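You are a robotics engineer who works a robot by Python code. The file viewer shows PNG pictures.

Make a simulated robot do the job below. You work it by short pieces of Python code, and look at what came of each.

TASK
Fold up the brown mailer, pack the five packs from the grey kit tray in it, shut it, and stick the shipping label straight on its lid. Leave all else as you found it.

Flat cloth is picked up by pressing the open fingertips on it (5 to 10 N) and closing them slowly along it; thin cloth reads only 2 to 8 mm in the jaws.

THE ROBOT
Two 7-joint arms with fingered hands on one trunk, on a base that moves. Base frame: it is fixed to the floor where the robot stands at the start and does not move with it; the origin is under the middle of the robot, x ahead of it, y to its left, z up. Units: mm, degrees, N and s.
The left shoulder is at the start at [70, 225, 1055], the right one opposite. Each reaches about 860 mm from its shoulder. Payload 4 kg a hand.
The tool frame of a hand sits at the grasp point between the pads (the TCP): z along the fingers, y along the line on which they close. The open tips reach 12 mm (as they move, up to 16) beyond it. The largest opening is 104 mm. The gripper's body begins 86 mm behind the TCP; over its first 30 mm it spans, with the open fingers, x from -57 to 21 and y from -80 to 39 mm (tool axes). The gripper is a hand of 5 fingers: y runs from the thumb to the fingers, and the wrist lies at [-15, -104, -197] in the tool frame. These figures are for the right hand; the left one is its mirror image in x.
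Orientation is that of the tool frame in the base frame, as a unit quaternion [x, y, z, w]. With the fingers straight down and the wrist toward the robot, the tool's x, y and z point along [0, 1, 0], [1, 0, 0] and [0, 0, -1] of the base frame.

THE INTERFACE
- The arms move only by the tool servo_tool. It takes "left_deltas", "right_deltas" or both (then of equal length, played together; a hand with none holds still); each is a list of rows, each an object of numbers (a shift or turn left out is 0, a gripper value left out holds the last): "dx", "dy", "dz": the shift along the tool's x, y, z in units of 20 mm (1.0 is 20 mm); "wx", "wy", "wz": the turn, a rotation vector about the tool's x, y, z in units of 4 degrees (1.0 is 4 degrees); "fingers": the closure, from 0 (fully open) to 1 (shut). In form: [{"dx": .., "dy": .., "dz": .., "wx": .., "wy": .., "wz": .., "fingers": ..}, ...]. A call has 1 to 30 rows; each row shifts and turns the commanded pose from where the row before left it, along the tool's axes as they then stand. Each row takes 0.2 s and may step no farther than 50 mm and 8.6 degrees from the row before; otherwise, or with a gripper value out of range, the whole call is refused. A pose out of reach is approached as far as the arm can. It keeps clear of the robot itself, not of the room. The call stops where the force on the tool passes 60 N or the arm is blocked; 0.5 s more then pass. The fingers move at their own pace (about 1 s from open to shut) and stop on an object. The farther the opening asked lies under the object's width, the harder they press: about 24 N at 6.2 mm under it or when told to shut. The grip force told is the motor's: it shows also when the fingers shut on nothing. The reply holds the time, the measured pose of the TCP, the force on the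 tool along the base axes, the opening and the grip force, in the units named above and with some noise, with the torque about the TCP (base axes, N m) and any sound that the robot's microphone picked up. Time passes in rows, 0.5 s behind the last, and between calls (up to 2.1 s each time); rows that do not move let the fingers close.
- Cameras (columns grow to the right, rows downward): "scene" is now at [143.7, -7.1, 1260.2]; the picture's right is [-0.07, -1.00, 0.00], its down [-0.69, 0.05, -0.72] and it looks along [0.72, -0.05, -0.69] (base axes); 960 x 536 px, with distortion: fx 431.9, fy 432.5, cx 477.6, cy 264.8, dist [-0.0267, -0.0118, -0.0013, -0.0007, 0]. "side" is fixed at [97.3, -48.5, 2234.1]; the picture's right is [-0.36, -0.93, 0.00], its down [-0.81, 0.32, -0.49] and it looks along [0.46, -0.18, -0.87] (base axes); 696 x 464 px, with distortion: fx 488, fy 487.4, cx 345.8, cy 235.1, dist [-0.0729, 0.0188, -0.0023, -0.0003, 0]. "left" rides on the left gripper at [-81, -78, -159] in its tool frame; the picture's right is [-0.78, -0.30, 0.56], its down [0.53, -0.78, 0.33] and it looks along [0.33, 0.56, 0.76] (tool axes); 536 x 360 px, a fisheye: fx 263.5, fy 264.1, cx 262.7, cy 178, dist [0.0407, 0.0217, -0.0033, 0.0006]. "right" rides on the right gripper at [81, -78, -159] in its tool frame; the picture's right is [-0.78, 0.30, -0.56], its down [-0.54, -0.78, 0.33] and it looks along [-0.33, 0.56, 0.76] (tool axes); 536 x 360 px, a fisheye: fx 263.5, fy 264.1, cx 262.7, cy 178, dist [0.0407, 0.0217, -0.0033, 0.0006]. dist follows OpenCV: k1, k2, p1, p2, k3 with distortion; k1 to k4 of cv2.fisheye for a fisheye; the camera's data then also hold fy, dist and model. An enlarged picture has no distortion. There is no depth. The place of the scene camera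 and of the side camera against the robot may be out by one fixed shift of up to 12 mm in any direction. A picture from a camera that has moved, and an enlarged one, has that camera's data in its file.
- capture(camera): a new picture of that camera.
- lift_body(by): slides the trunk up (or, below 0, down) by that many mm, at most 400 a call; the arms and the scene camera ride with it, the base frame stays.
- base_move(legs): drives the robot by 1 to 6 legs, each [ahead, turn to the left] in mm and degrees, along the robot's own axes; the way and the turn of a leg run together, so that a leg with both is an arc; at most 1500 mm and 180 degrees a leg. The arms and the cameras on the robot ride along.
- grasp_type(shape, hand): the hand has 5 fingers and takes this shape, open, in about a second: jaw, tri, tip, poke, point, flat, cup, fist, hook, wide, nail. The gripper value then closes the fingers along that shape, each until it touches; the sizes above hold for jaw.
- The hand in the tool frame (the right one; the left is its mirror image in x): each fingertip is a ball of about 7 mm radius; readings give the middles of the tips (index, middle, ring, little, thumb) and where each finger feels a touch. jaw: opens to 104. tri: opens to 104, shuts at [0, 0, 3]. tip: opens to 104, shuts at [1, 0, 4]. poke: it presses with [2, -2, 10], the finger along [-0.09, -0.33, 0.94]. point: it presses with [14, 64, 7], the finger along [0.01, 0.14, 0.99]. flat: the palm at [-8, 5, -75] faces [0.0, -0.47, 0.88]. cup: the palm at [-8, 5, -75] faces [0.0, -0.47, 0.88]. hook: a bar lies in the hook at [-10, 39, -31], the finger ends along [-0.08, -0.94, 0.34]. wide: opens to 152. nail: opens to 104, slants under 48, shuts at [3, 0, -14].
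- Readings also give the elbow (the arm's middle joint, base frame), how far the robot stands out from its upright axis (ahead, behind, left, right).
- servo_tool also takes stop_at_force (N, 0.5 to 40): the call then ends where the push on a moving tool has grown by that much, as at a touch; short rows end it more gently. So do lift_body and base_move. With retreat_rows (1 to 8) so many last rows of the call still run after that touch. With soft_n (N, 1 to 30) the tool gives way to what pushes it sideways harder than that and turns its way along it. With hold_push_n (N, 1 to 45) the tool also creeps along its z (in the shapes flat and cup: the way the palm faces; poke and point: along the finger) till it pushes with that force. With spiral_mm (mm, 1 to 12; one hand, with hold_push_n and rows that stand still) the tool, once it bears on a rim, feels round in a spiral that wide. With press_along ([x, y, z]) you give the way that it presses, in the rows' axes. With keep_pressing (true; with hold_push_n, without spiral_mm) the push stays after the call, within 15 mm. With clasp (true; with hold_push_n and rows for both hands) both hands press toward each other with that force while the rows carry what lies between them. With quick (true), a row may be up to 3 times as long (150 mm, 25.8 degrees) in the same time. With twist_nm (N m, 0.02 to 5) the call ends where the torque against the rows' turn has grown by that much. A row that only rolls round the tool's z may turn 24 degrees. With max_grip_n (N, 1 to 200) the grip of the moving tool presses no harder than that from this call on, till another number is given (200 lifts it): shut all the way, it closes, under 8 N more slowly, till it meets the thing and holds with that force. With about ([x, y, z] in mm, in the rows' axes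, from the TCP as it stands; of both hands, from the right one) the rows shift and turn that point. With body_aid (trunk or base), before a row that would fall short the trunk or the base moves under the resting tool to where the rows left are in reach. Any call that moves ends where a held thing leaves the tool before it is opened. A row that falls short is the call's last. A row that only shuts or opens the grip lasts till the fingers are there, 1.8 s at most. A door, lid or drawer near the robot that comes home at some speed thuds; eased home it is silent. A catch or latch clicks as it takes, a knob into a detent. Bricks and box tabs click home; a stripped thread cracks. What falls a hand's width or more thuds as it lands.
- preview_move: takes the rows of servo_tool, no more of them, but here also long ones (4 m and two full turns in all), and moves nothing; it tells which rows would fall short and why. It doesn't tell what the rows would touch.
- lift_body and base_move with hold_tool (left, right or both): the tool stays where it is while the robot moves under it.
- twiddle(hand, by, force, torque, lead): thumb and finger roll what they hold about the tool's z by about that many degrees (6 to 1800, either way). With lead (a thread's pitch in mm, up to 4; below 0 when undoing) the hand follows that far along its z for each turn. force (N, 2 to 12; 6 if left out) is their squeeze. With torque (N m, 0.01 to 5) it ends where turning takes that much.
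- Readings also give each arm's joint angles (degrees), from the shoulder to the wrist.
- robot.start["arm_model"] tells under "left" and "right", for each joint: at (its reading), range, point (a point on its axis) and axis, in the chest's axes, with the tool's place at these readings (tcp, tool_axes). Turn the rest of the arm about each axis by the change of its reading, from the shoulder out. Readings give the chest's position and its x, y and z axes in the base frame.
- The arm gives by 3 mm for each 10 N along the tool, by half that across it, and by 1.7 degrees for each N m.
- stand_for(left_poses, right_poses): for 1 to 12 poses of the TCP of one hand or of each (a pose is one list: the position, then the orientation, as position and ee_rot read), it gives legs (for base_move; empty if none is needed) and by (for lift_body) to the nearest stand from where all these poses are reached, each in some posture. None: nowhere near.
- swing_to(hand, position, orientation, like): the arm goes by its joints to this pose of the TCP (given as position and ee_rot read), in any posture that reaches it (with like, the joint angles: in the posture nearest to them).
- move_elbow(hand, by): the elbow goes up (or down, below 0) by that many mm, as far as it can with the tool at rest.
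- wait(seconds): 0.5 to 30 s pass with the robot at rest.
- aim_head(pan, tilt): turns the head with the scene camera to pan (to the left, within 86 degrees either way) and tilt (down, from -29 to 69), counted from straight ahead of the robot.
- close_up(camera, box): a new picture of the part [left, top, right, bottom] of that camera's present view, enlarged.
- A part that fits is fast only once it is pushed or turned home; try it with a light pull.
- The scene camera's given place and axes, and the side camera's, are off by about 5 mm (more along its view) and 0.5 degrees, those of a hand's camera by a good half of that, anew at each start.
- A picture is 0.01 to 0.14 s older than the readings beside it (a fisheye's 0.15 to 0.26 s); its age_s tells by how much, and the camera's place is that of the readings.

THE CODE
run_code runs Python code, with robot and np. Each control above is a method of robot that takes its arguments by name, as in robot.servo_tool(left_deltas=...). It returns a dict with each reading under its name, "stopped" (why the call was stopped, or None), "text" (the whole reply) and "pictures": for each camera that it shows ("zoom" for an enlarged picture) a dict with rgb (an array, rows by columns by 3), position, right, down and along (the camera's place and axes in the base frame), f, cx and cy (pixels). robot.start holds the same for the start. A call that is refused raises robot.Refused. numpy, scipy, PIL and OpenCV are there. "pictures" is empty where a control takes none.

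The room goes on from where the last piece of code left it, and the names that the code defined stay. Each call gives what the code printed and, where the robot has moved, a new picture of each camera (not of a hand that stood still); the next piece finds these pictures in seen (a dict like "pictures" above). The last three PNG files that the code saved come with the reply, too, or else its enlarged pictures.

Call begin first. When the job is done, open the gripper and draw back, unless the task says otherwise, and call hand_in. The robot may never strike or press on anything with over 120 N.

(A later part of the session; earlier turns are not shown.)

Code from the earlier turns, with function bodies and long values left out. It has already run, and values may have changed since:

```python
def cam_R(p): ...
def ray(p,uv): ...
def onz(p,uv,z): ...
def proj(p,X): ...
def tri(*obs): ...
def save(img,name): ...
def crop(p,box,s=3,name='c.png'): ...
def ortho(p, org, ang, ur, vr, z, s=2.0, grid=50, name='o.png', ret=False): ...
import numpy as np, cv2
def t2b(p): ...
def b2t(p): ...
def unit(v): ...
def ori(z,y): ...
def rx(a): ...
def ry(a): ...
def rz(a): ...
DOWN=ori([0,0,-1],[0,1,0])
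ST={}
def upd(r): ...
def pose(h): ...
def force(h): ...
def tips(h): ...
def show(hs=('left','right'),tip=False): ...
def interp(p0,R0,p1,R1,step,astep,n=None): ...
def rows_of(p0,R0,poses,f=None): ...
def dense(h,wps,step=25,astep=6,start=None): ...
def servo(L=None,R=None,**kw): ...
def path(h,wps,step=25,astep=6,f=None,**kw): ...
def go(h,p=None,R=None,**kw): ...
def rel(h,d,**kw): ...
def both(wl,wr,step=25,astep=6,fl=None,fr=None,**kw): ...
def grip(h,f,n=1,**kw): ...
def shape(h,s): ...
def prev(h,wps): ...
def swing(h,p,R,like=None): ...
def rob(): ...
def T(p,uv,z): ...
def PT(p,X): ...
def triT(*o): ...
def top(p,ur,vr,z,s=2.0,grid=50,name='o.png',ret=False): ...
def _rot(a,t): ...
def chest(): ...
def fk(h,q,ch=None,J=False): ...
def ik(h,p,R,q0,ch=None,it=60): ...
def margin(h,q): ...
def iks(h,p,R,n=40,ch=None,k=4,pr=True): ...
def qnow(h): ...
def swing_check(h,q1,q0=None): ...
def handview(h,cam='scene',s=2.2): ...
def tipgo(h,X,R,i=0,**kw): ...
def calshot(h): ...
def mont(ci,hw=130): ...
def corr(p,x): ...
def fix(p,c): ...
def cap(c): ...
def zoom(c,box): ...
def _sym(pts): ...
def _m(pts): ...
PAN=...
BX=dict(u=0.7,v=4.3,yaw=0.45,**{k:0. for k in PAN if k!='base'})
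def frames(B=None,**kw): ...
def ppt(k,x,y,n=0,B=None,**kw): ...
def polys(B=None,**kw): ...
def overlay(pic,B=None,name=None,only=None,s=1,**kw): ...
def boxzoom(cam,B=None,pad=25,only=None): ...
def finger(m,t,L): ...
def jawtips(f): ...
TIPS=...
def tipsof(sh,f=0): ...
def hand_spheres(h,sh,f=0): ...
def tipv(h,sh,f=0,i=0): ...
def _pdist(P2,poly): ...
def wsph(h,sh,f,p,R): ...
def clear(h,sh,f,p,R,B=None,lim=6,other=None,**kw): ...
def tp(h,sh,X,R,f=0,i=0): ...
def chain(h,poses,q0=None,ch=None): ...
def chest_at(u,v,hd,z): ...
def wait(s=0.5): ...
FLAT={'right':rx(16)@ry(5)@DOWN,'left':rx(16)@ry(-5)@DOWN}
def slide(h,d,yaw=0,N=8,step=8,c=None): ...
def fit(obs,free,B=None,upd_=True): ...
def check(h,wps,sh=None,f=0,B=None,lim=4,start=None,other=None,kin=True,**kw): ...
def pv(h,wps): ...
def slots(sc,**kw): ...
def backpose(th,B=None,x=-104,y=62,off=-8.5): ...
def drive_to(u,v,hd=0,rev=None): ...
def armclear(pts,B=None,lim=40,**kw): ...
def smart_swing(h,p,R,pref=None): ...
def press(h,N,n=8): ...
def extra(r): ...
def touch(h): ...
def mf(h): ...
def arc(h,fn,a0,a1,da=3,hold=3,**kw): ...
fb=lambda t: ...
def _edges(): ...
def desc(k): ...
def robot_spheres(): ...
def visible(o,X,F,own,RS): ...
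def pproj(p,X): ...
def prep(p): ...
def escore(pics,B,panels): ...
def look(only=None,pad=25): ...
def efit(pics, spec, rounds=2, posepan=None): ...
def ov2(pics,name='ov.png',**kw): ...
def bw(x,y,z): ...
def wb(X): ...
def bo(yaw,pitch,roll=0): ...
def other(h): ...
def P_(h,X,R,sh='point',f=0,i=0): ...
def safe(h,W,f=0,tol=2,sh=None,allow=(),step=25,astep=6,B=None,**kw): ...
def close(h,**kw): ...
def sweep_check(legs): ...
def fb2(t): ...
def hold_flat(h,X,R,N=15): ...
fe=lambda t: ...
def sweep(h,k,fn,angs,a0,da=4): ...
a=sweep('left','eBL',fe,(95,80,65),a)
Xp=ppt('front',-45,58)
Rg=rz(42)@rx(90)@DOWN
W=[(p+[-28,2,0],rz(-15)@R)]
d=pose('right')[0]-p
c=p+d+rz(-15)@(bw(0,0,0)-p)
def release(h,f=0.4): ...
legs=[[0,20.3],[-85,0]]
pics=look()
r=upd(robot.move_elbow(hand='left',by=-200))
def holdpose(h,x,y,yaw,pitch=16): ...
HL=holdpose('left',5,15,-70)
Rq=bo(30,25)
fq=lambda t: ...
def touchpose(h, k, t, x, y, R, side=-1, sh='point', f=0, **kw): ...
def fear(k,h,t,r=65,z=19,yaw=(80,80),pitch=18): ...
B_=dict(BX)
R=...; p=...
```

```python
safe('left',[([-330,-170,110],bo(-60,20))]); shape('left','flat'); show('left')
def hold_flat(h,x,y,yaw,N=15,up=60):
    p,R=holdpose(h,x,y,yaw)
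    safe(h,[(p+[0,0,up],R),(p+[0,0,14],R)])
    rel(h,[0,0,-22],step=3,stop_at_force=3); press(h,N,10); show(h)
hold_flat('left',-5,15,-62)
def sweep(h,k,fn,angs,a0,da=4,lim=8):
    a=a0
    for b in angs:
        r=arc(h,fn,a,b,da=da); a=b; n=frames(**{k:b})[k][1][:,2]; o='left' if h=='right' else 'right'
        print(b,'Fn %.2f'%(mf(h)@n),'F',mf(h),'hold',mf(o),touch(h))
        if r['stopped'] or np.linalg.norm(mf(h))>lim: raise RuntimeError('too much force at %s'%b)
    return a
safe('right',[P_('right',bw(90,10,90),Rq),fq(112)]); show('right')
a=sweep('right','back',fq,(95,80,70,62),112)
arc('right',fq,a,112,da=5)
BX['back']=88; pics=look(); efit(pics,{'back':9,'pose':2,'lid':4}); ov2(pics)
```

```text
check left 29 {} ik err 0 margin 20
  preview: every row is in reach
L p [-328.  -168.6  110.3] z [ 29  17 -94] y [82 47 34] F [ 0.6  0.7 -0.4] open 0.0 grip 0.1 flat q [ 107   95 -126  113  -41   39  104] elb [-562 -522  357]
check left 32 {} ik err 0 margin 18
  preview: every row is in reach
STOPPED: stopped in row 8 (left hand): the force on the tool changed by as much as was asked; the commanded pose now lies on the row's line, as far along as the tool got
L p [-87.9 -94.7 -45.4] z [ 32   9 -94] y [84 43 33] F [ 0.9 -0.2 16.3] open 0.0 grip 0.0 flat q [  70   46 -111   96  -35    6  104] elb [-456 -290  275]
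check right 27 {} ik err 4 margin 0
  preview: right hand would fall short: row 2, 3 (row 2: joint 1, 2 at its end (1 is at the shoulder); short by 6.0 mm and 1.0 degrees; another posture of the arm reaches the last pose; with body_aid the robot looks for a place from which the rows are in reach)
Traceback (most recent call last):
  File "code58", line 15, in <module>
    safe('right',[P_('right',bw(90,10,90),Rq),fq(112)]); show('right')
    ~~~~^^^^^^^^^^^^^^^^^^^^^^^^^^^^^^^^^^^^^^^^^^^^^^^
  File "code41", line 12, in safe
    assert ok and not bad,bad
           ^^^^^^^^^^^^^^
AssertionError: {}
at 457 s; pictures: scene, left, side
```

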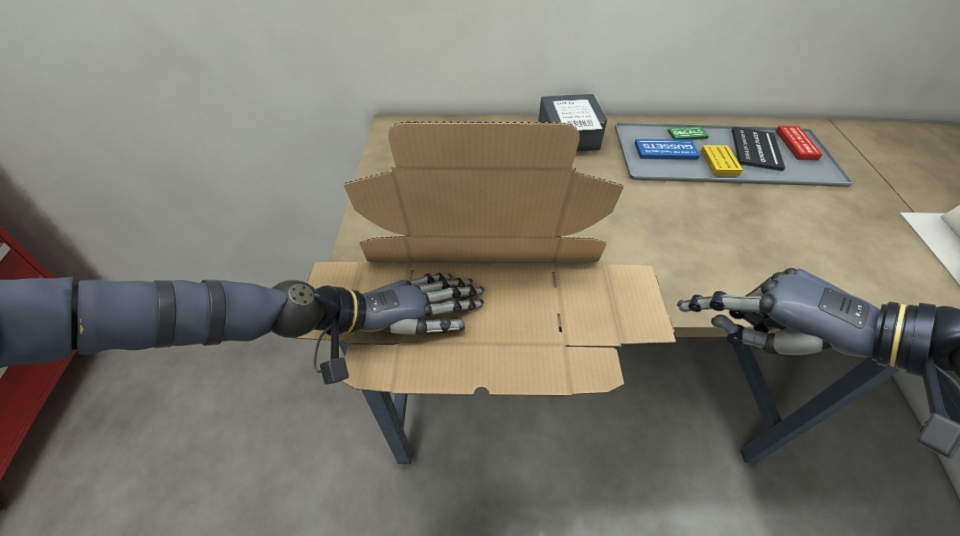

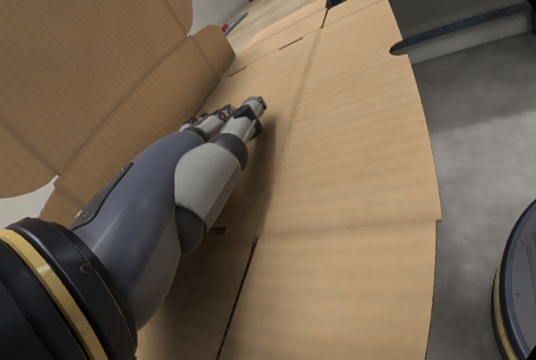

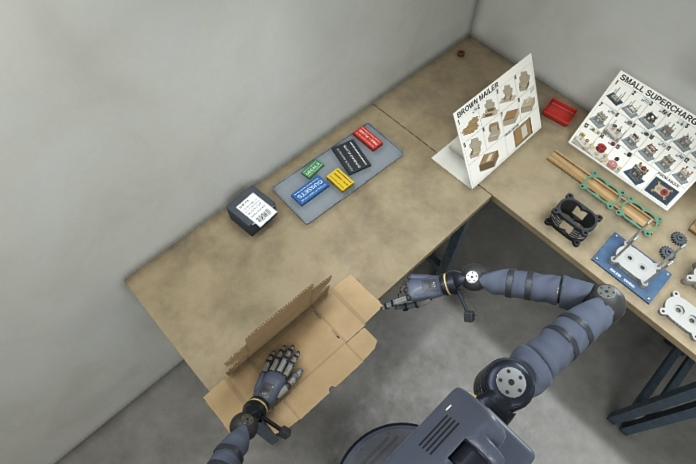

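```python
def smart_swing(h,p,R,pref=None):
    p=np.array(p,float); o=[x for x in iks(h,p,R,n=50,pr=False) if x[1][1]<80 and x[0]>10]
    sc_=[(swing_check(h,x[1]),x) for x in o]
    sc_=[s for s in sc_ if s[0][0]<150 and s[0][1]<35]
    sc_.sort(key=lambda s:-min(s[1][0],30)+0.1*s[0][0]+(0 if pref is None else 0.1*np.abs(s[1][1]-pref).sum()))
    for s in sc_[:4]:
        # clearance along the joint-linear swing
        q0=qnow(h); bad={}
        for t in np.linspace(0,1,15):
            pp,RR,pts=fk(h,q0+(s[1][1]-q0)*t); sh=ST[h+'_shape']
            bad.update(clear(h,sh,0,pp,RR,lim=25,other=other(h))); bad.update(armclear(pts,lim=15))
        if bad: print('skip',bad); continue
        try:
            print('swing',np.round(s[0]),np.round(s[1][1])); return swing(h,p,R,like=s[1][1])
        except robot.Refused as e: print('refused',e)
    raise RuntimeError('no swing')
smart_swing('right',[290,-90,130],bo(45,25),pref=np.array([60,55,-70,100,20,-20,40])); show()
safe('right',[P_('right',bw(90,10,90),Rq),fq(112)]); show('right')
a=sweep('right','back',fq,(95,80,70,62),112)
arc('right',fq,a,112,da=5)
BX['back']=88; pics=look(); efit(pics,{'back':9,'pose':2,'lid':4}); ov2(pics)
```

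```text
swing [ 83.   0. 121.] [ -2.  68.  -2. 113. 101. -39. -37.]
L p [-88.1 -95.7 -43.3] z [ 32   9 -94] y [84 43 32] F [ 0.8  0.1 15.3] open 0.0 grip 0.1 flat q [  71   46 -112   97  -34    6  104] elb [-458 -288  279]
R p [290.1 -90.9 130.4] z [-30  30 -91] y [-63  65  42] F [ 0.5  0.  -0.7] open 0.0 grip 0.0 point q [ -3  68  -1 113 101 -40 -37] elb [ 524 -500  242]
check right 25 {} ik err 0 margin 18
  preview: every row is in reach
R p [100.9 -48.7  22. ] z [-21  37 -91] y [-45  79  42] F [ 0.5 -0.1  0.5] open 0.0 grip 0.0 point q [ 10  29 -27 114  24 -45   8] elb [ 369 -446   86]
95 Fn 0.37 F [-0.  -0.4  0.3] hold [ 0.7 -0.2 14.4] [[9.1, 69.2, 5.8], -, -, -, -]
80 Fn 1.19 F [-0.  -1.2 -0.2] hold [-0.   0.1 14.4] [[10.7, 69.8, 5.2], -, -, -, -]
70 Fn 1.30 F [-0.4 -1.3  0.2] hold [ 0.8  0.2 14.3] [[9.7, 69.8, 5.1], -, -, -, -]
62 Fn 0.80 F [ 0.3 -0.7  0.4] hold [ 0.5  0.2 14.4] [[10.1, 69.0, 5.0], -, -, -, -]
{'u': -5.0, 'v': -52.2, 'yaw': -0.6, 'back': 76.0, 'eBL': 1.5, 'eBR': 2.0, 'lid': -7.5, 'dL': 1.5, 'dR': 3.5, 'tuck': 1.0}
at 473 s; pictures: scene, right, side, ov.png
```

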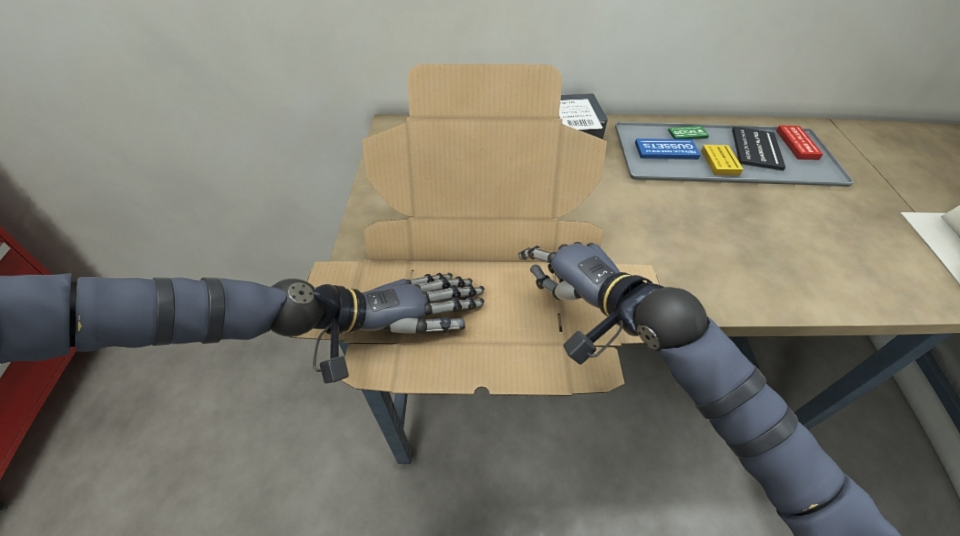

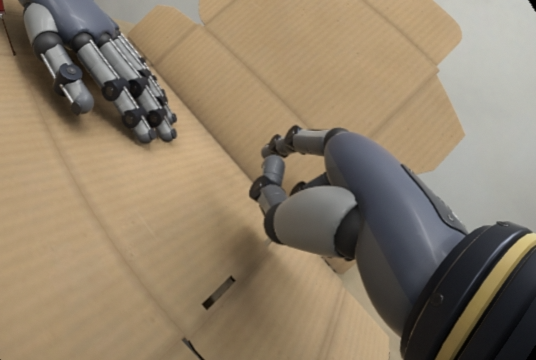

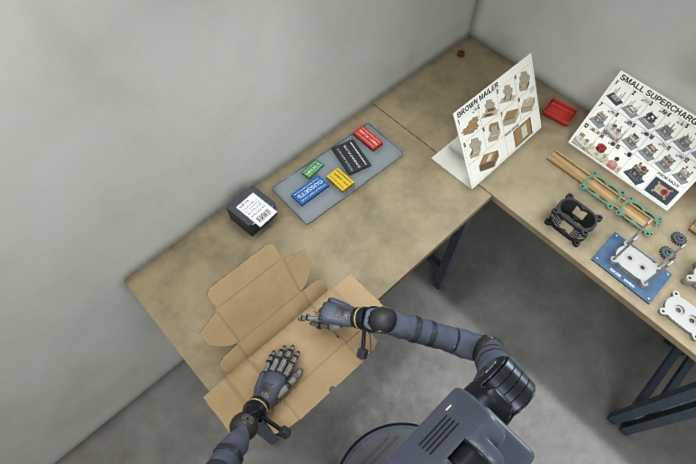

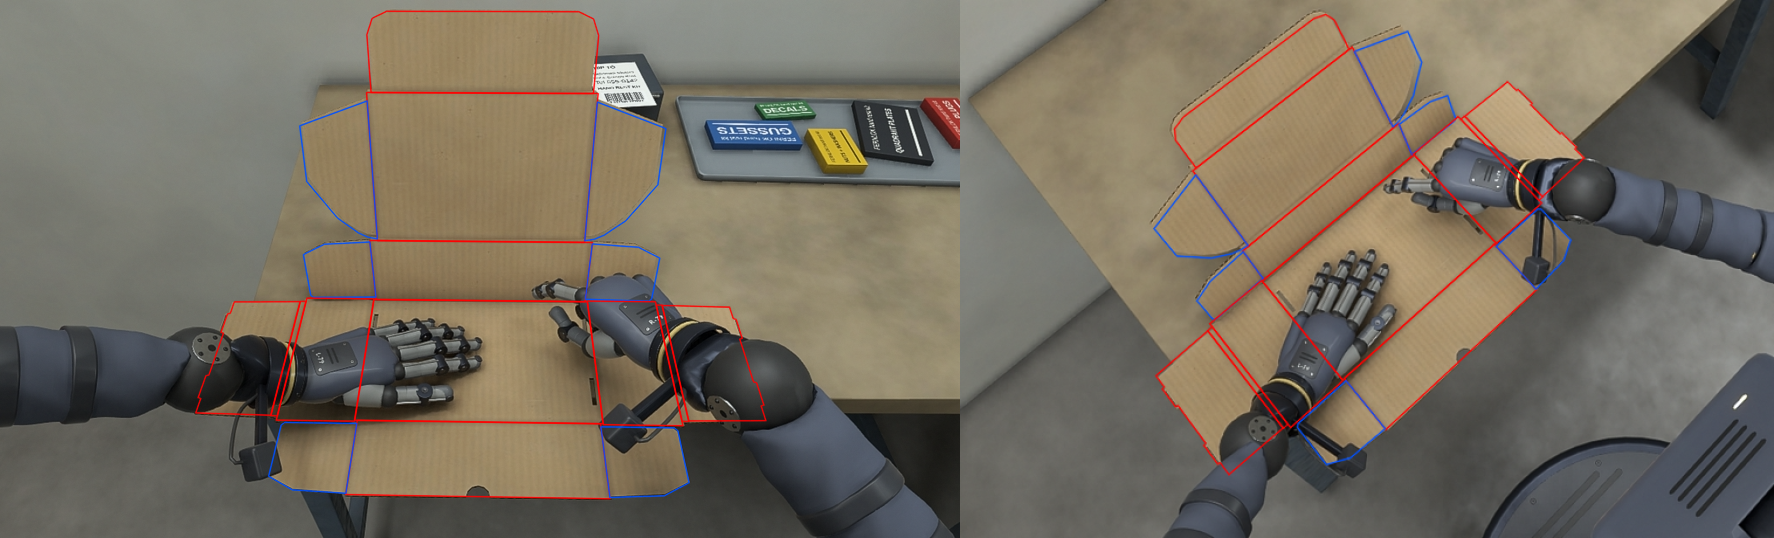

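```python
BX.update(back=73,lid=-3); efit(pics,{'back':5,'lid':5},rounds=3)
safe('right',[P_('right',bw(120,20,90),Rq),P_('right',bw(290,20,90),bo(70,35))])
rel('left',[0,0,22],step=6)
r=upd(robot.base_move(legs=[[95,0]],hold_tool='both')); extra(r); print(r['stopped'],rob())
r=upd(robot.lift_body(by=-50,hold_tool='both')); extra(r); print(r['stopped'],chest()[0]); show()
def fb3(t):
    X=ppt('back',100,62,-8.5,back=t)
    R=rz(BX['yaw']+np.interp(t,[65,120],[11,18]))@rx(np.interp(t,[65,120],[12,35]))@rz(90)@rx(46)@DOWN
    return P_('right',X,R)
PS=[fb3(t) for t in range(62,121,10)]
o=iks('right',*PS[0],k=2)
for t,(p,R),c in zip(range(62,121,10),PS,chain('right',PS,o[0][1])): print(t,clear('right','point',0,p,R,back=t,lim=25),'e%.0f m%.0f'%c[:2],np.round(c[4]),armclear(fk('right',c[2])[2],back=t))
print('hold vs lid',clear('left','flat',0,*holdpose('left',-5,15,-62),back=118,lid=6,lim=25))
```

```text
{'u': -5.0, 'v': -52.2, 'yaw': -0.6, 'back': 72.0, 'eBL': 1.5, 'eBR': 2.0, 'lid': -5.0, 'dL': 1.5, 'dR': 3.5, 'tuck': 1.0}
check right 27 {} ik err 0 margin 21
  preview: every row is in reach
None [  -9.1 -493.9    0. ]
None [  -8.1 -490.8  319.7]
L p [-88.1 -96.3 -30.9] z [ 29   5 -96] y [85 44 28] F [-0.1  0.1  0.1] open 0.0 grip 0.0 flat q [  94   50 -137  123  -25  -11  104] elb [-476 -196  318]
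R p [341.5 -41.6  52.6] z [-53  21 -82] y [-77  29  57] F [ 0.1 -0.3  0. ] open 96.0 grip 0.1 point q [ -3  64   1  90 135 -70 -85] elb [ 512 -411  172]
  margin 25 [ 68  28 -98  34  -3  90  52] elbow [ 356 -144  205] wrist [347 136  70]
  margin 25 [ 66  29 -91  34  -9  90  53] elbow [ 357 -147  198] wrist [347 136  70]
62 {'back': ('index2', -2.6), 'eBR': ('index2', -2.9), 'lid': ('index2', 1.7), 'dR': ('index1', 0.1), 'table': ('camera', 15.2)} e0 m25 [347. 136.  70.] {'table': 28}
72 {'back': ('index2', -0.7), 'eBR': ('index2', -0.8), 'lid': ('index2', 2.6), 'dR': ('index2', 1.9), 'table': ('camera', 17.0)} e0 m28 [346. 129.  76.] {'table': 34}
82 {'back': ('indextip', 0.5), 'eBR': ('index2', 1.1), 'lid': ('index2', 3.6), 'dR': ('index2', 4.0), 'table': ('camera', 15.6)} e0 m29 [344. 123.  82.] {}
92 {'back': ('indextip', 0.5), 'eBR': ('index2', 2.9), 'lid': ('index2', 4.8), 'dR': ('index2', 5.8), 'table': ('camera', 12.4)} e0 m31 [342. 116.  86.] {}
102 {'back': ('indextip', 0.5), 'eBR': ('index2', 4.2), 'lid': ('index2', 6.1), 'dR': ('index2', 7.2), 'table': ('camera', 7.4)} e0 m32 [341. 109.  88.] {}
112 {'back': ('indextip', 0.5), 'eBR': ('index2', 5.1), 'lid': ('index2', 7.4), 'dR': ('index2', 8.5), 'table': ('camera', 0.6)} e0 m32 [339. 102.  87.] {}
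hold vs lid {'base': ('indextip', -2.6), 'front': ('thumb2', 22.9), 'oL': ('palm', 24.1), 'table': ('indextip', -0.6)}
at 481 s; pictures: scene, right, left, side
```

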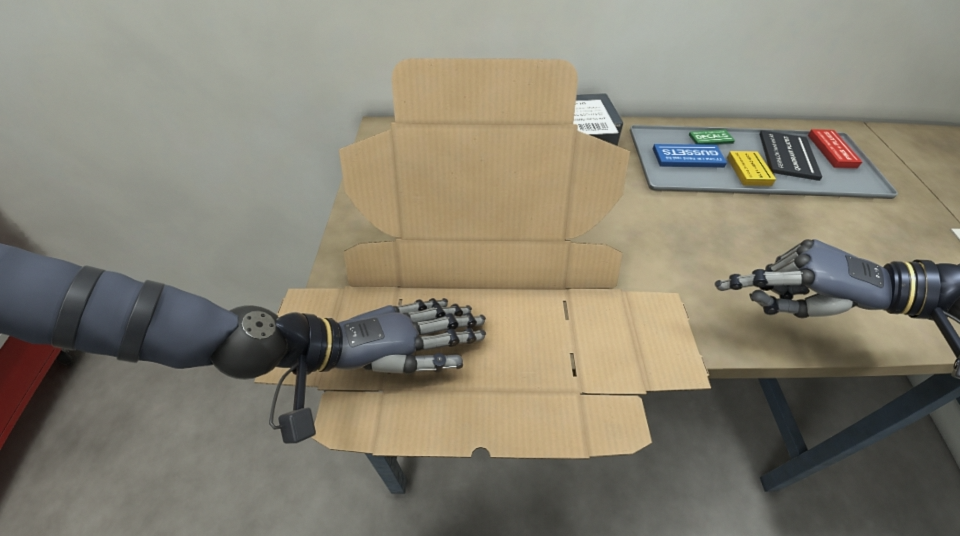

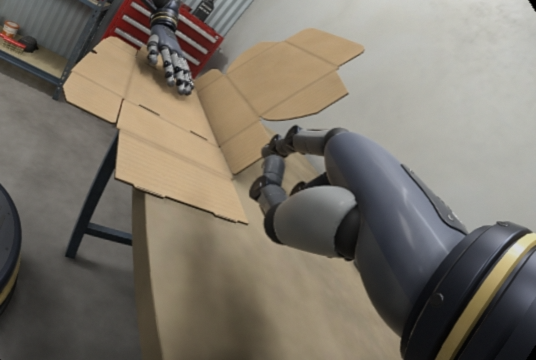

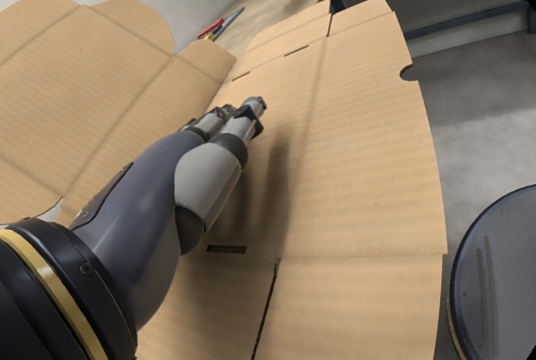

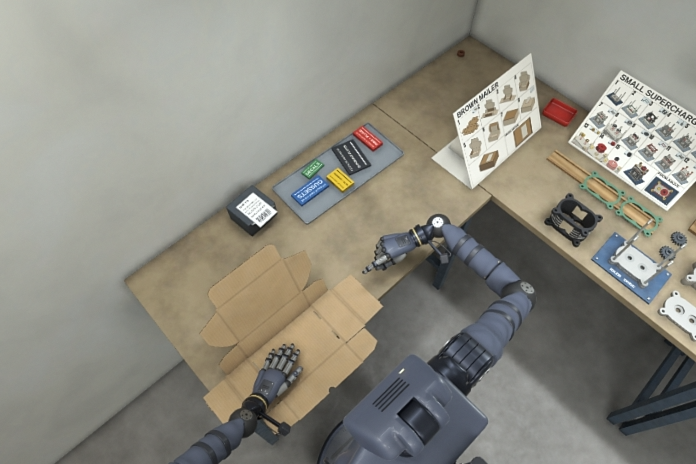

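```python
def fb3(t):
    R=rz(BX['yaw']+np.interp(t,[65,120],[15,14]))@rx(np.interp(t,[65,120],[12,20]))@rz(90)@rx(42)@DOWN
    return touchpose('right','back',t,100,61,R)
PS=[fb3(t) for t in range(60,121,12)]
for t,(p,R),c in zip(range(60,121,12),PS,chain('right',PS)): print(t,clear('right','point',0,p,R,back=t,lim=25),'e%.0f m%.0f'%c[:2],np.round(c[4]),armclear(fk('right',c[2])[2],back=t))
rel('left',[0,0,-18],step=3,stop_at_force=3); press('left',15,10)
p,R=fb3(58)
safe('right',[(p+[125,-10,20],R),(p,R)],tol=1); show('right')
a=sweep('right','back',fb3,(85,100,110,115),58)
wait(1); arc('right',fb3,a,70,da=4)
BX.update(back=86,lid=-3); pics=look(); efit(pics,{'back':8,'pose':2,'lid':4}); ov2(pics)
```

```text
60 {'back': ('index2', 0.3), 'eBR': ('index2', 0.3), 'lid': ('index2', 3.8), 'dR': ('index1', 0.4)} e0 m13 [341. 153.  83.] {}
72 {'back': ('index2', 0.3), 'eBR': ('index2', 0.3), 'lid': ('index2', 3.0), 'dR': ('index1', 1.9)} e0 m16 [341. 138.  92.] {}
84 {'back': ('indextip', 0.5), 'eBR': ('index2', 2.2), 'lid': ('index2', 4.0), 'dR': ('index2', 4.3)} e0 m19 [341. 124.  97.] {}
96 {'back': ('indextip', 0.5), 'eBR': ('index2', 4.6), 'lid': ('index2', 5.7), 'dR': ('index2', 6.8)} e0 m21 [342. 109. 100.] {}
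108 {'back': ('indextip', 0.5), 'eBR': ('thumb2', 5.9), 'lid': ('index2', 7.4), 'dR': ('index2', 8.5)} e0 m23 [342.  94.  99.] {}
120 {'back': ('indextip', 0.5), 'eBR': ('thumb2', 3.7), 'lid': ('index2', 9.1), 'dR': ('index2', 10.2)} e0 m25 [343.  80.  96.] {}
STOPPED: stopped in row 6 (left hand): the force on the tool changed by as much as was asked; the commanded pose now lies on the row's line, as far along as the tool got
check right 29 {} ik err 17 margin 0
  preview: right hand would fall short: row 2, 3 (row 2: joint 6 at its end (1 is at the shoulder); short by 12.0 mm and 3.0 degrees; another posture of the arm reaches the last pose; with body_aid the robot looks for a place from which the rows are in reach)
Traceback (most recent call last):
  File "code61", line 9, in <module>
    safe('right',[(p+[125,-10,20],R),(p,R)],tol=1); show('right')
    ~~~~^^^^^^^^^^^^^^^^^^^^^^^^^^^^^^^^^^^^^^^^^^
  File "code41", line 12, in safe
    assert ok and not bad,bad
           ^^^^^^^^^^^^^^
AssertionError: {}
at 485 s; pictures: scene, left, side
```

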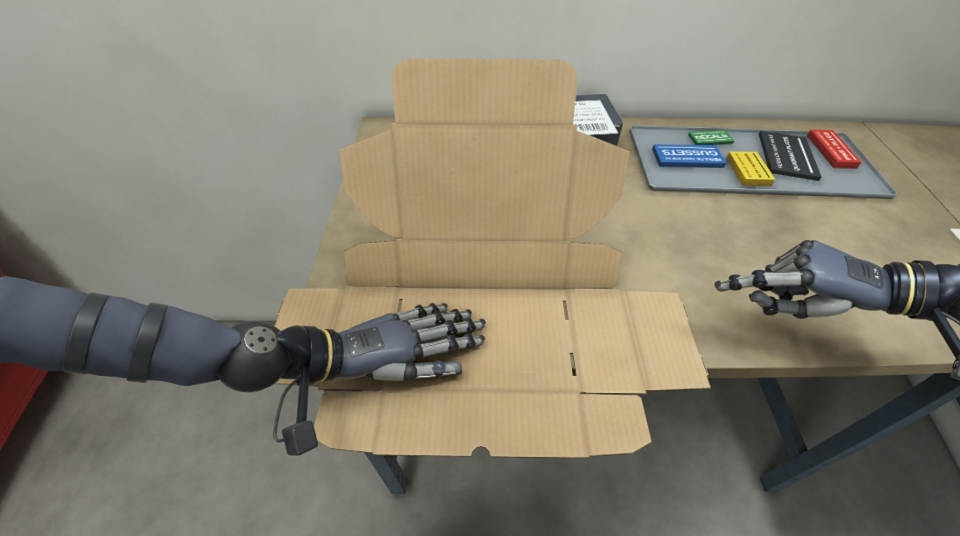

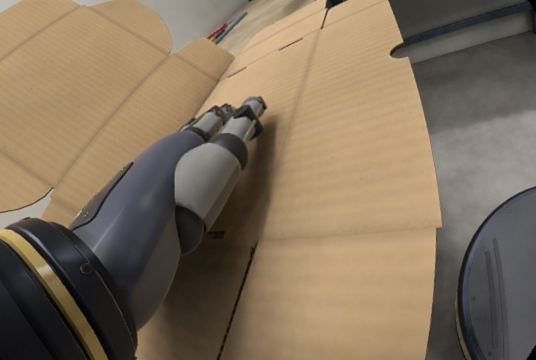

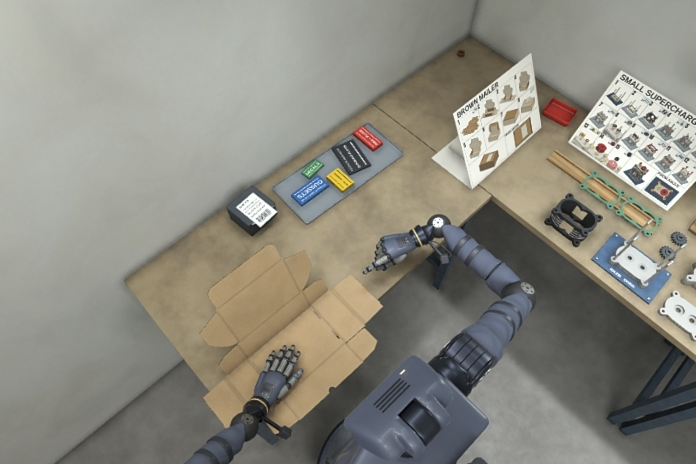

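```python
W=[P_('right',bw(235,122,72),bo(80,40)),P_('right',bw(185,132,62),rx(8)@bo(90,42)),fb3(60)]
safe('right',W,tol=1); show('right')
a=sweep('right','back',fb3,(85,100,110,115),60)
wait(1); arc('right',fb3,a,70,da=4)
BX.update(back=86,lid=-3); pics=look(); efit(pics,{'back':8,'pose':2,'lid':4}); ov2(pics)
```

```text
check right 30 {} ik err 0 margin 12
  preview: every row is in reach
R p [137.1 103.2   6.1] z [-69  -2 -73] y [-69 -32  65] F [-0.7  0.3  0.1] open 96.0 grip 0.0 point q [  57   18  -30   25  111 -104 -117] elb [ 308 -146  164]
85 Fn -0.11 F [0.  0.1 0.3] hold [ 1.2  1.1 14.8] [[21.2, 64.1, -18.5], -, -, -, -]
100 Fn -1.06 F [0.1 1.  0.5] hold [ 1.3  0.9 14.4] [[20.5, 65.6, -0.8], -, -, -, -]
110 Fn -1.61 F [1.3 1.3 1. ] hold [ 1.5  1.  14.9] [[18.5, 64.2, 3.0], -, -, -, -]
115 Fn -2.18 F [0.1 2.1 0.7] hold [ 1.3  0.6 14.7] [[19.5, 66.8, 4.1], -, -, -, -]
{'u': -5.5, 'v': -55.0, 'yaw': -0.1, 'back': 81.0, 'eBL': 1.5, 'eBR': 2.0, 'lid': -0.5, 'dL': 1.5, 'dR': 3.5, 'tuck': 1.0}
at 500 s; pictures: scene, right, side, ov.png
```

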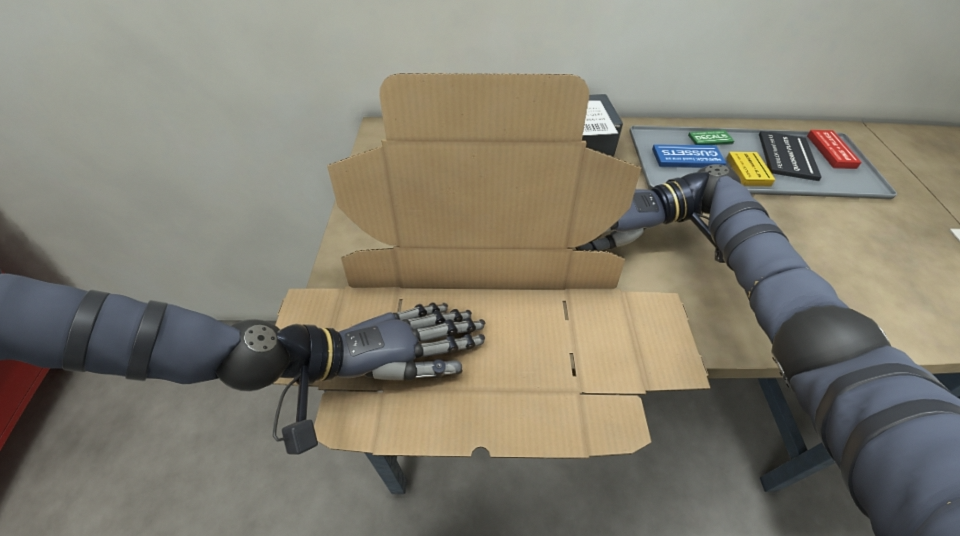

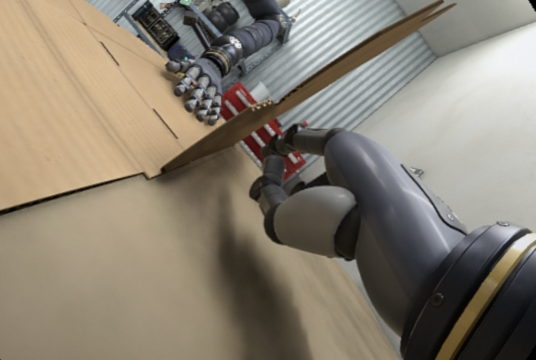

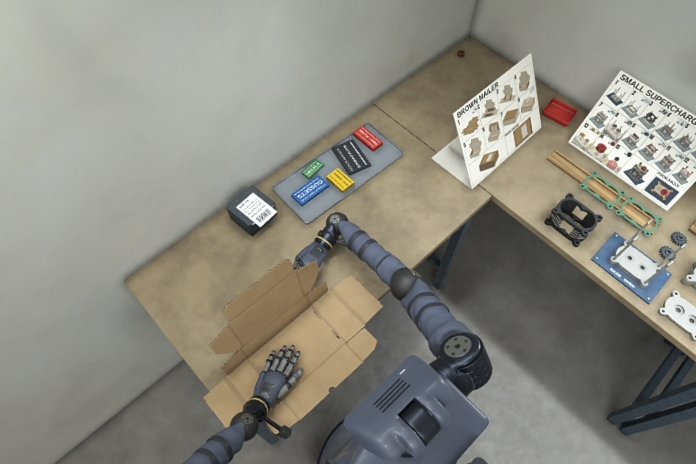

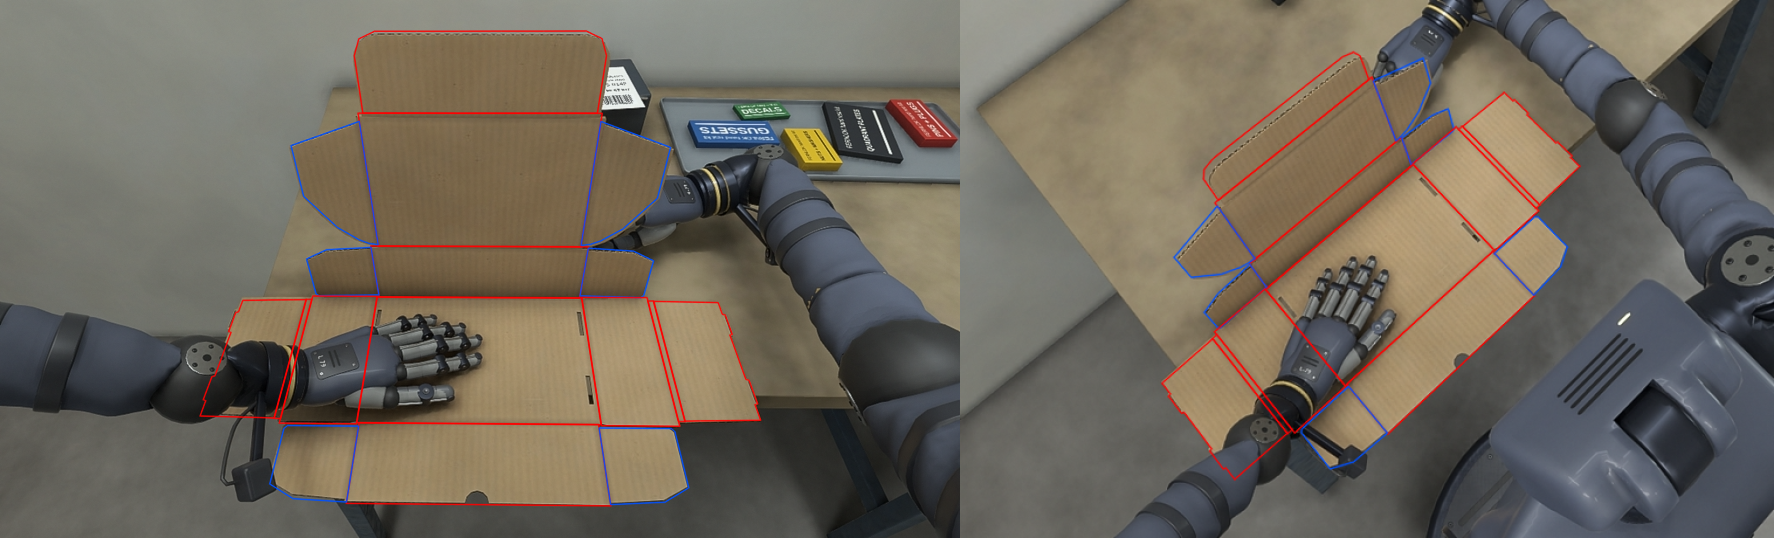

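```python
a=sweep('right','back',fb3,(105,116),70)
wait(1); arc('right',fb3,a,72,da=4)
BX.update(back=86,lid=-0.5); pics=look(); efit(pics,{'back':6,'pose':1.5,'lid':3}); ov2(pics)
```

```text
105 Fn -1.74 F [-0.2  1.8  0.1] hold [ 1.1 -0.2 14.3] [[19.7, 67.0, 3.3], -, -, -, -]
116 Fn -2.27 F [-0.2  2.2  0.7] hold [ 1.   0.2 14.6] [[19.3, 66.6, 4.5], -, -, -, -]
{'u': -5.7, 'v': -54.9, 'yaw': -0.2, 'back': 81.5, 'eBL': 1.5, 'eBR': 2.0, 'lid': 2.0, 'dL': 1.5, 'dR': 3.5, 'tuck': 1.0}
at 508 s; pictures: scene, right, side, ov.png
```

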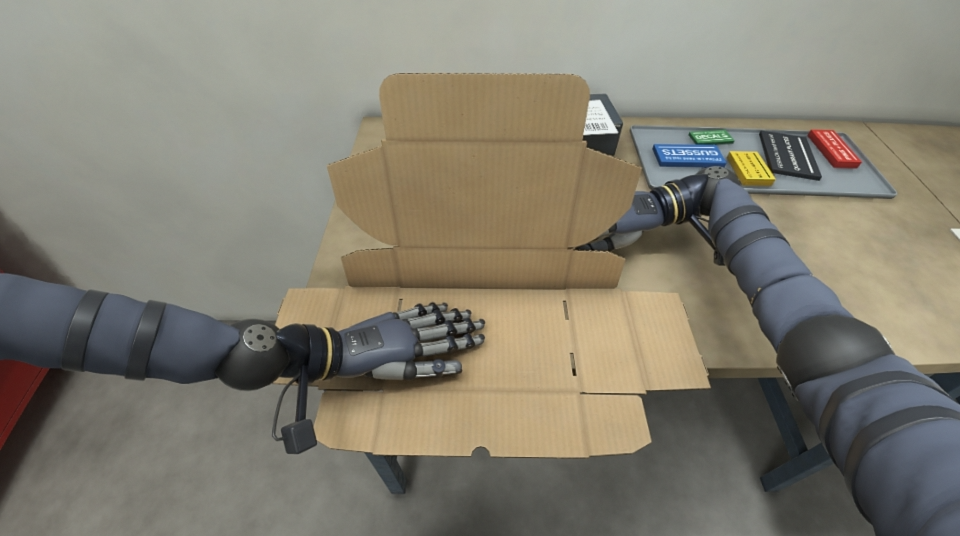

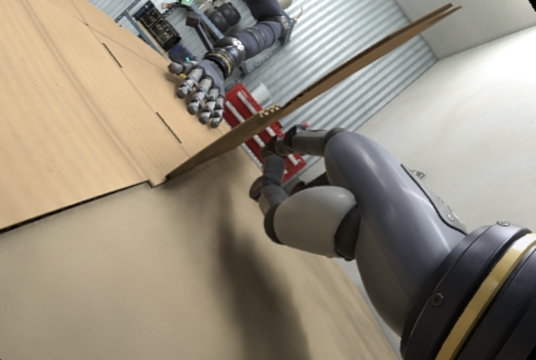

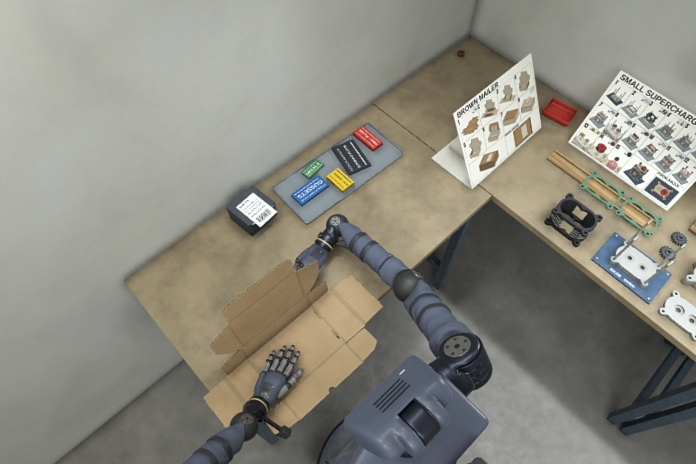

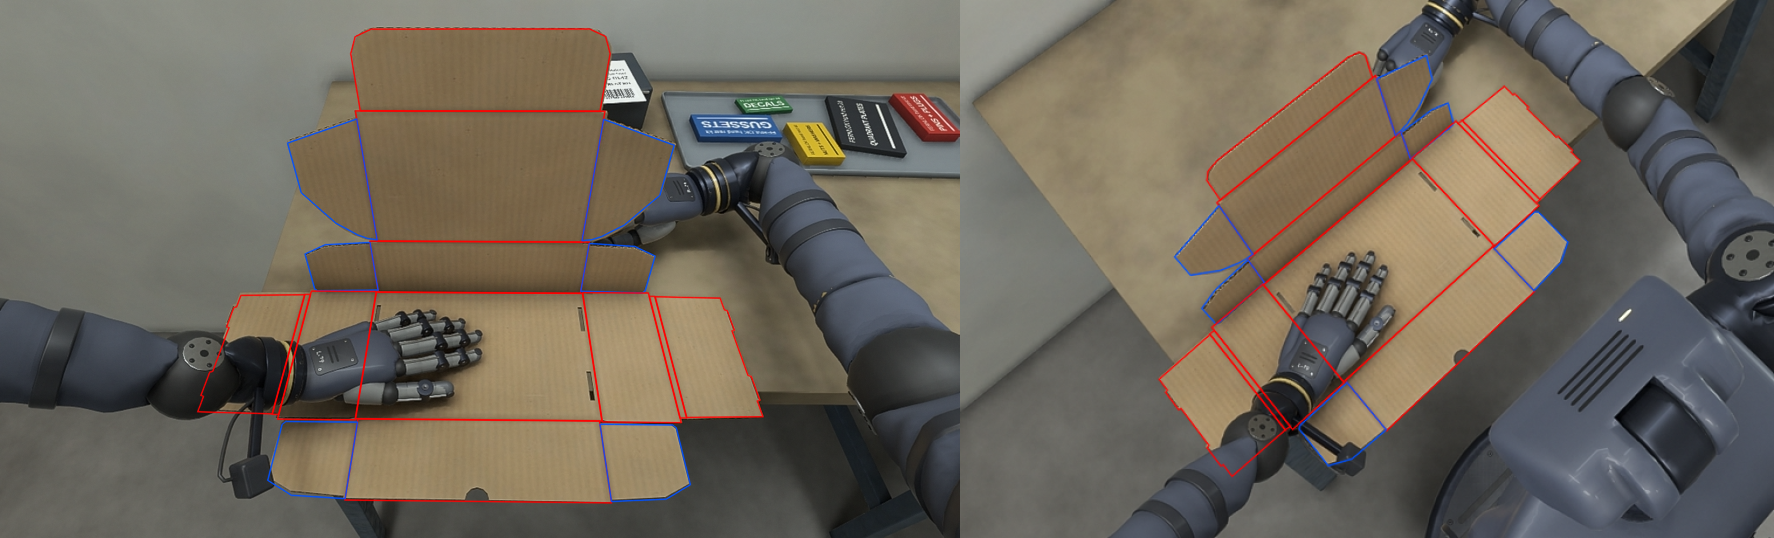

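```python
a=sweep('right','back',fb3,(112,121),72)
wait(1); arc('right',fb3,a,74,da=3)
BX.update(back=87,lid=0); pics=look(); efit(pics,{'back':8,'lid':3}); ov2(pics)
```

```text
112 Fn -1.79 F [-0.   2.  -0.1] hold [ 0.9  0.  14. ] [[19.4, 67.4, 4.1], -, -, -, -]
121 Fn -2.32 F [0.7 2.1 1. ] hold [ 0.5  0.2 14.4] [[19.2, 67.1, 4.0], -, -, -, -]
{'u': -5.7, 'v': -54.9, 'yaw': -0.2, 'back': 87.5, 'eBL': 1.5, 'eBR': 2.0, 'lid': 1.0, 'dL': 1.5, 'dR': 3.5, 'tuck': 1.0}
at 518 s; pictures: scene, right, side, ov.png
```

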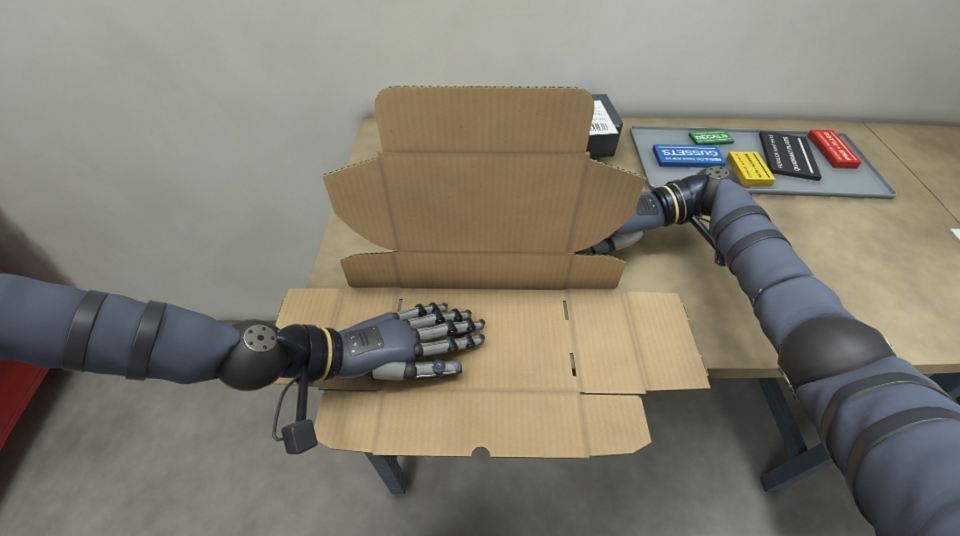

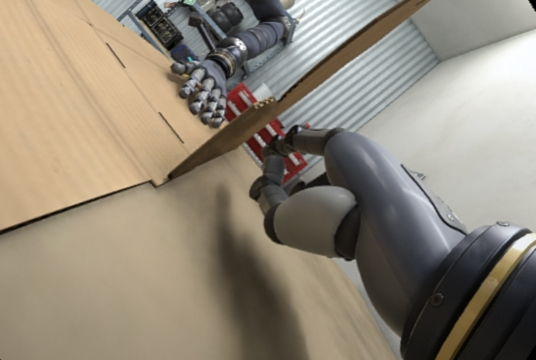

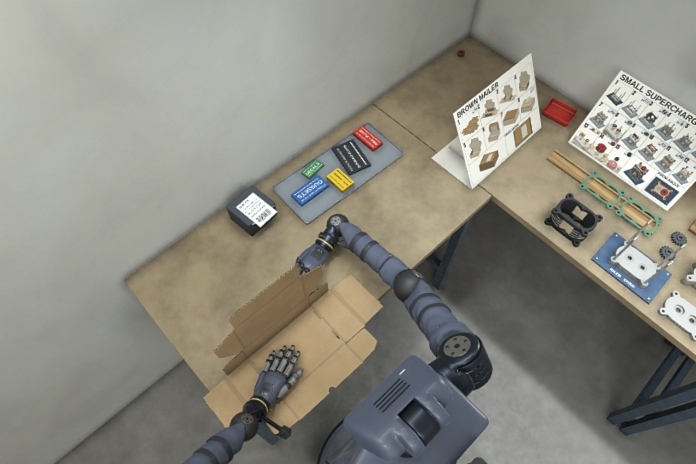

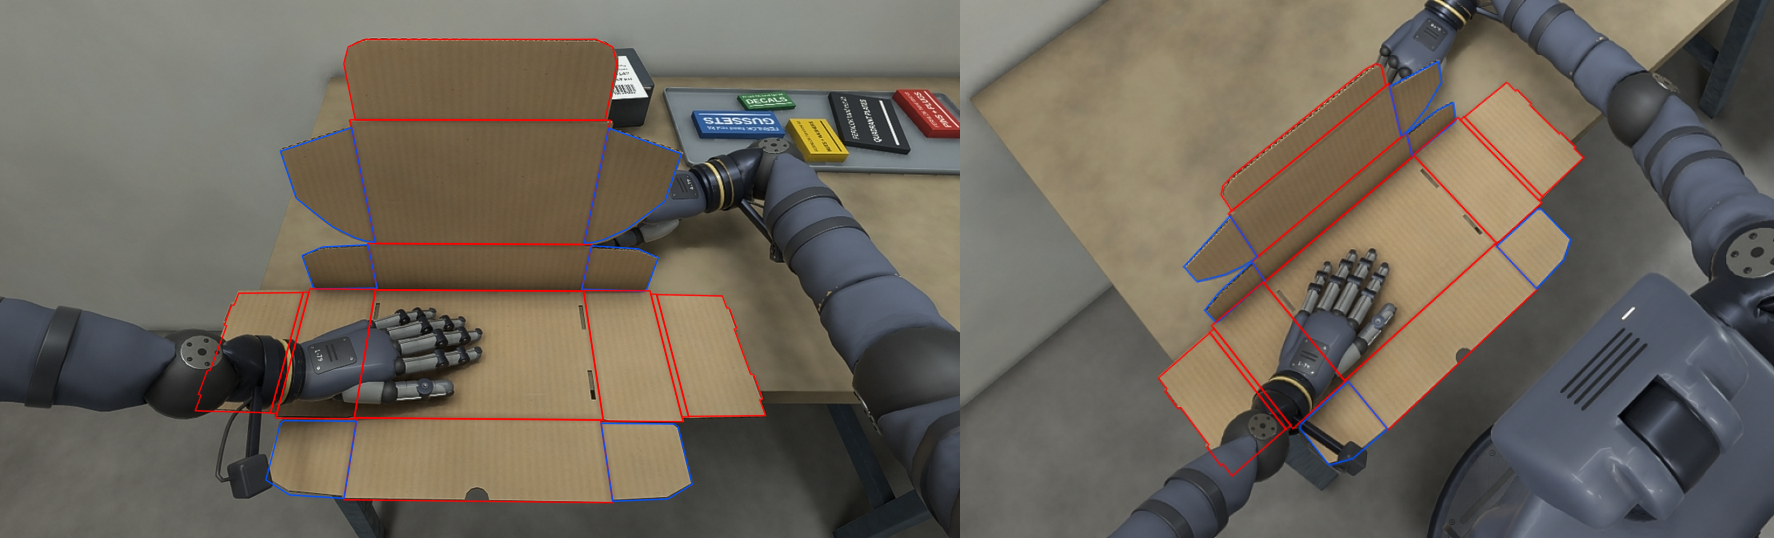

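```python
BX.update(back=88,lid=0.5)
def fear(k,h,t,r=65,z=(16,26),yaw=(80,70),pitch=15):
    sg=1 if k in('eBL','eFR') else -1; s=-1 if h=='left' else 1
    return touchpose(h,k,t,sg*np.interp(t,[0,60],z),r,bo(s*np.interp(t,[0,110],yaw),pitch))
fe=lambda t:fear('eBR','right',t,yaw=(84,72))
for t in (-12,0,30,60,90,120): print(t,wb(fe(t)[0]+fe(t)[1]@tipv('right','point')),clear('right','point',0,*fe(t),eBR=t,lim=12,other=other('right')))
safe('right',[P_('right',bw(185,125,60),rx(8)@bo(90,38)),P_('right',bw(192,112,35),bo(84,20)),fe(-12)],tol=1)
a=sweep('right','eBR',fe,(5,15,25,40,55),-12,lim=4.5)
BX['eBR']=50; pics=look(); efit(pics,{'back':5,'eBR':15,'lid':3}); ov2(pics)
```

```text
-12 [182.2 105.4  16.1] {'eBR': ('index2', 0.2), 'table': ('indextip', 9.1)}
0 [186.   89.6  16.7] {'eBR': ('index2', 0.3), 'oR': ('indextip', 9.9), 'table': ('indextip', 9.7)}
30 [181.5  55.6  22.9] {'eBR': ('indextip', 0.5)}
60 [160.9  28.9  28.8] {'eBR': ('indextip', 0.5)}
90 [129.5  15.9  29.3] {'eBR': ('indextip', 0.5)}
120 [95.9 20.4 29.1] {'eBR': ('indextip', 0.5)}
check right 17 {} ik err 0 margin 16
  preview: every row is in reach
5 Fn -0.29 F [0.1 0.3 0.1] hold [ 0.8 -0.1 14.2] [[21.3, 60.2, -17.4], -, -, -, -]
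15 Fn -0.59 F [ 0.3  0.5 -0.2] hold [ 1.   0.5 14.5] [[21.5, 62.1, -16.2], -, -, -, -]
25 Fn -1.13 F [ 0.4  1.  -0.4] hold [ 0.3 -0.3 14.7] [[20.3, 64.9, 2.5], -, -, -, -]
40 Fn -0.93 F [ 0.2  1.1 -0.2] hold [ 0.7  0.3 14.1] [[18.6, 67.6, 5.4], -, -, -, -]
55 Fn -1.03 F [ 0.9  0.5 -0.1] hold [ 0.2 -0.1 14.3] [[19.2, 68.9, 4.7], -, -, -, -]
{'u': -5.7, 'v': -54.9, 'yaw': -0.2, 'back': 84.5, 'eBL': 1.5, 'eBR': 54.5, 'lid': 1.0, 'dL': 1.5, 'dR': 3.5, 'tuck': 1.0}
at 528 s; pictures: scene, right, side, ov.png
```

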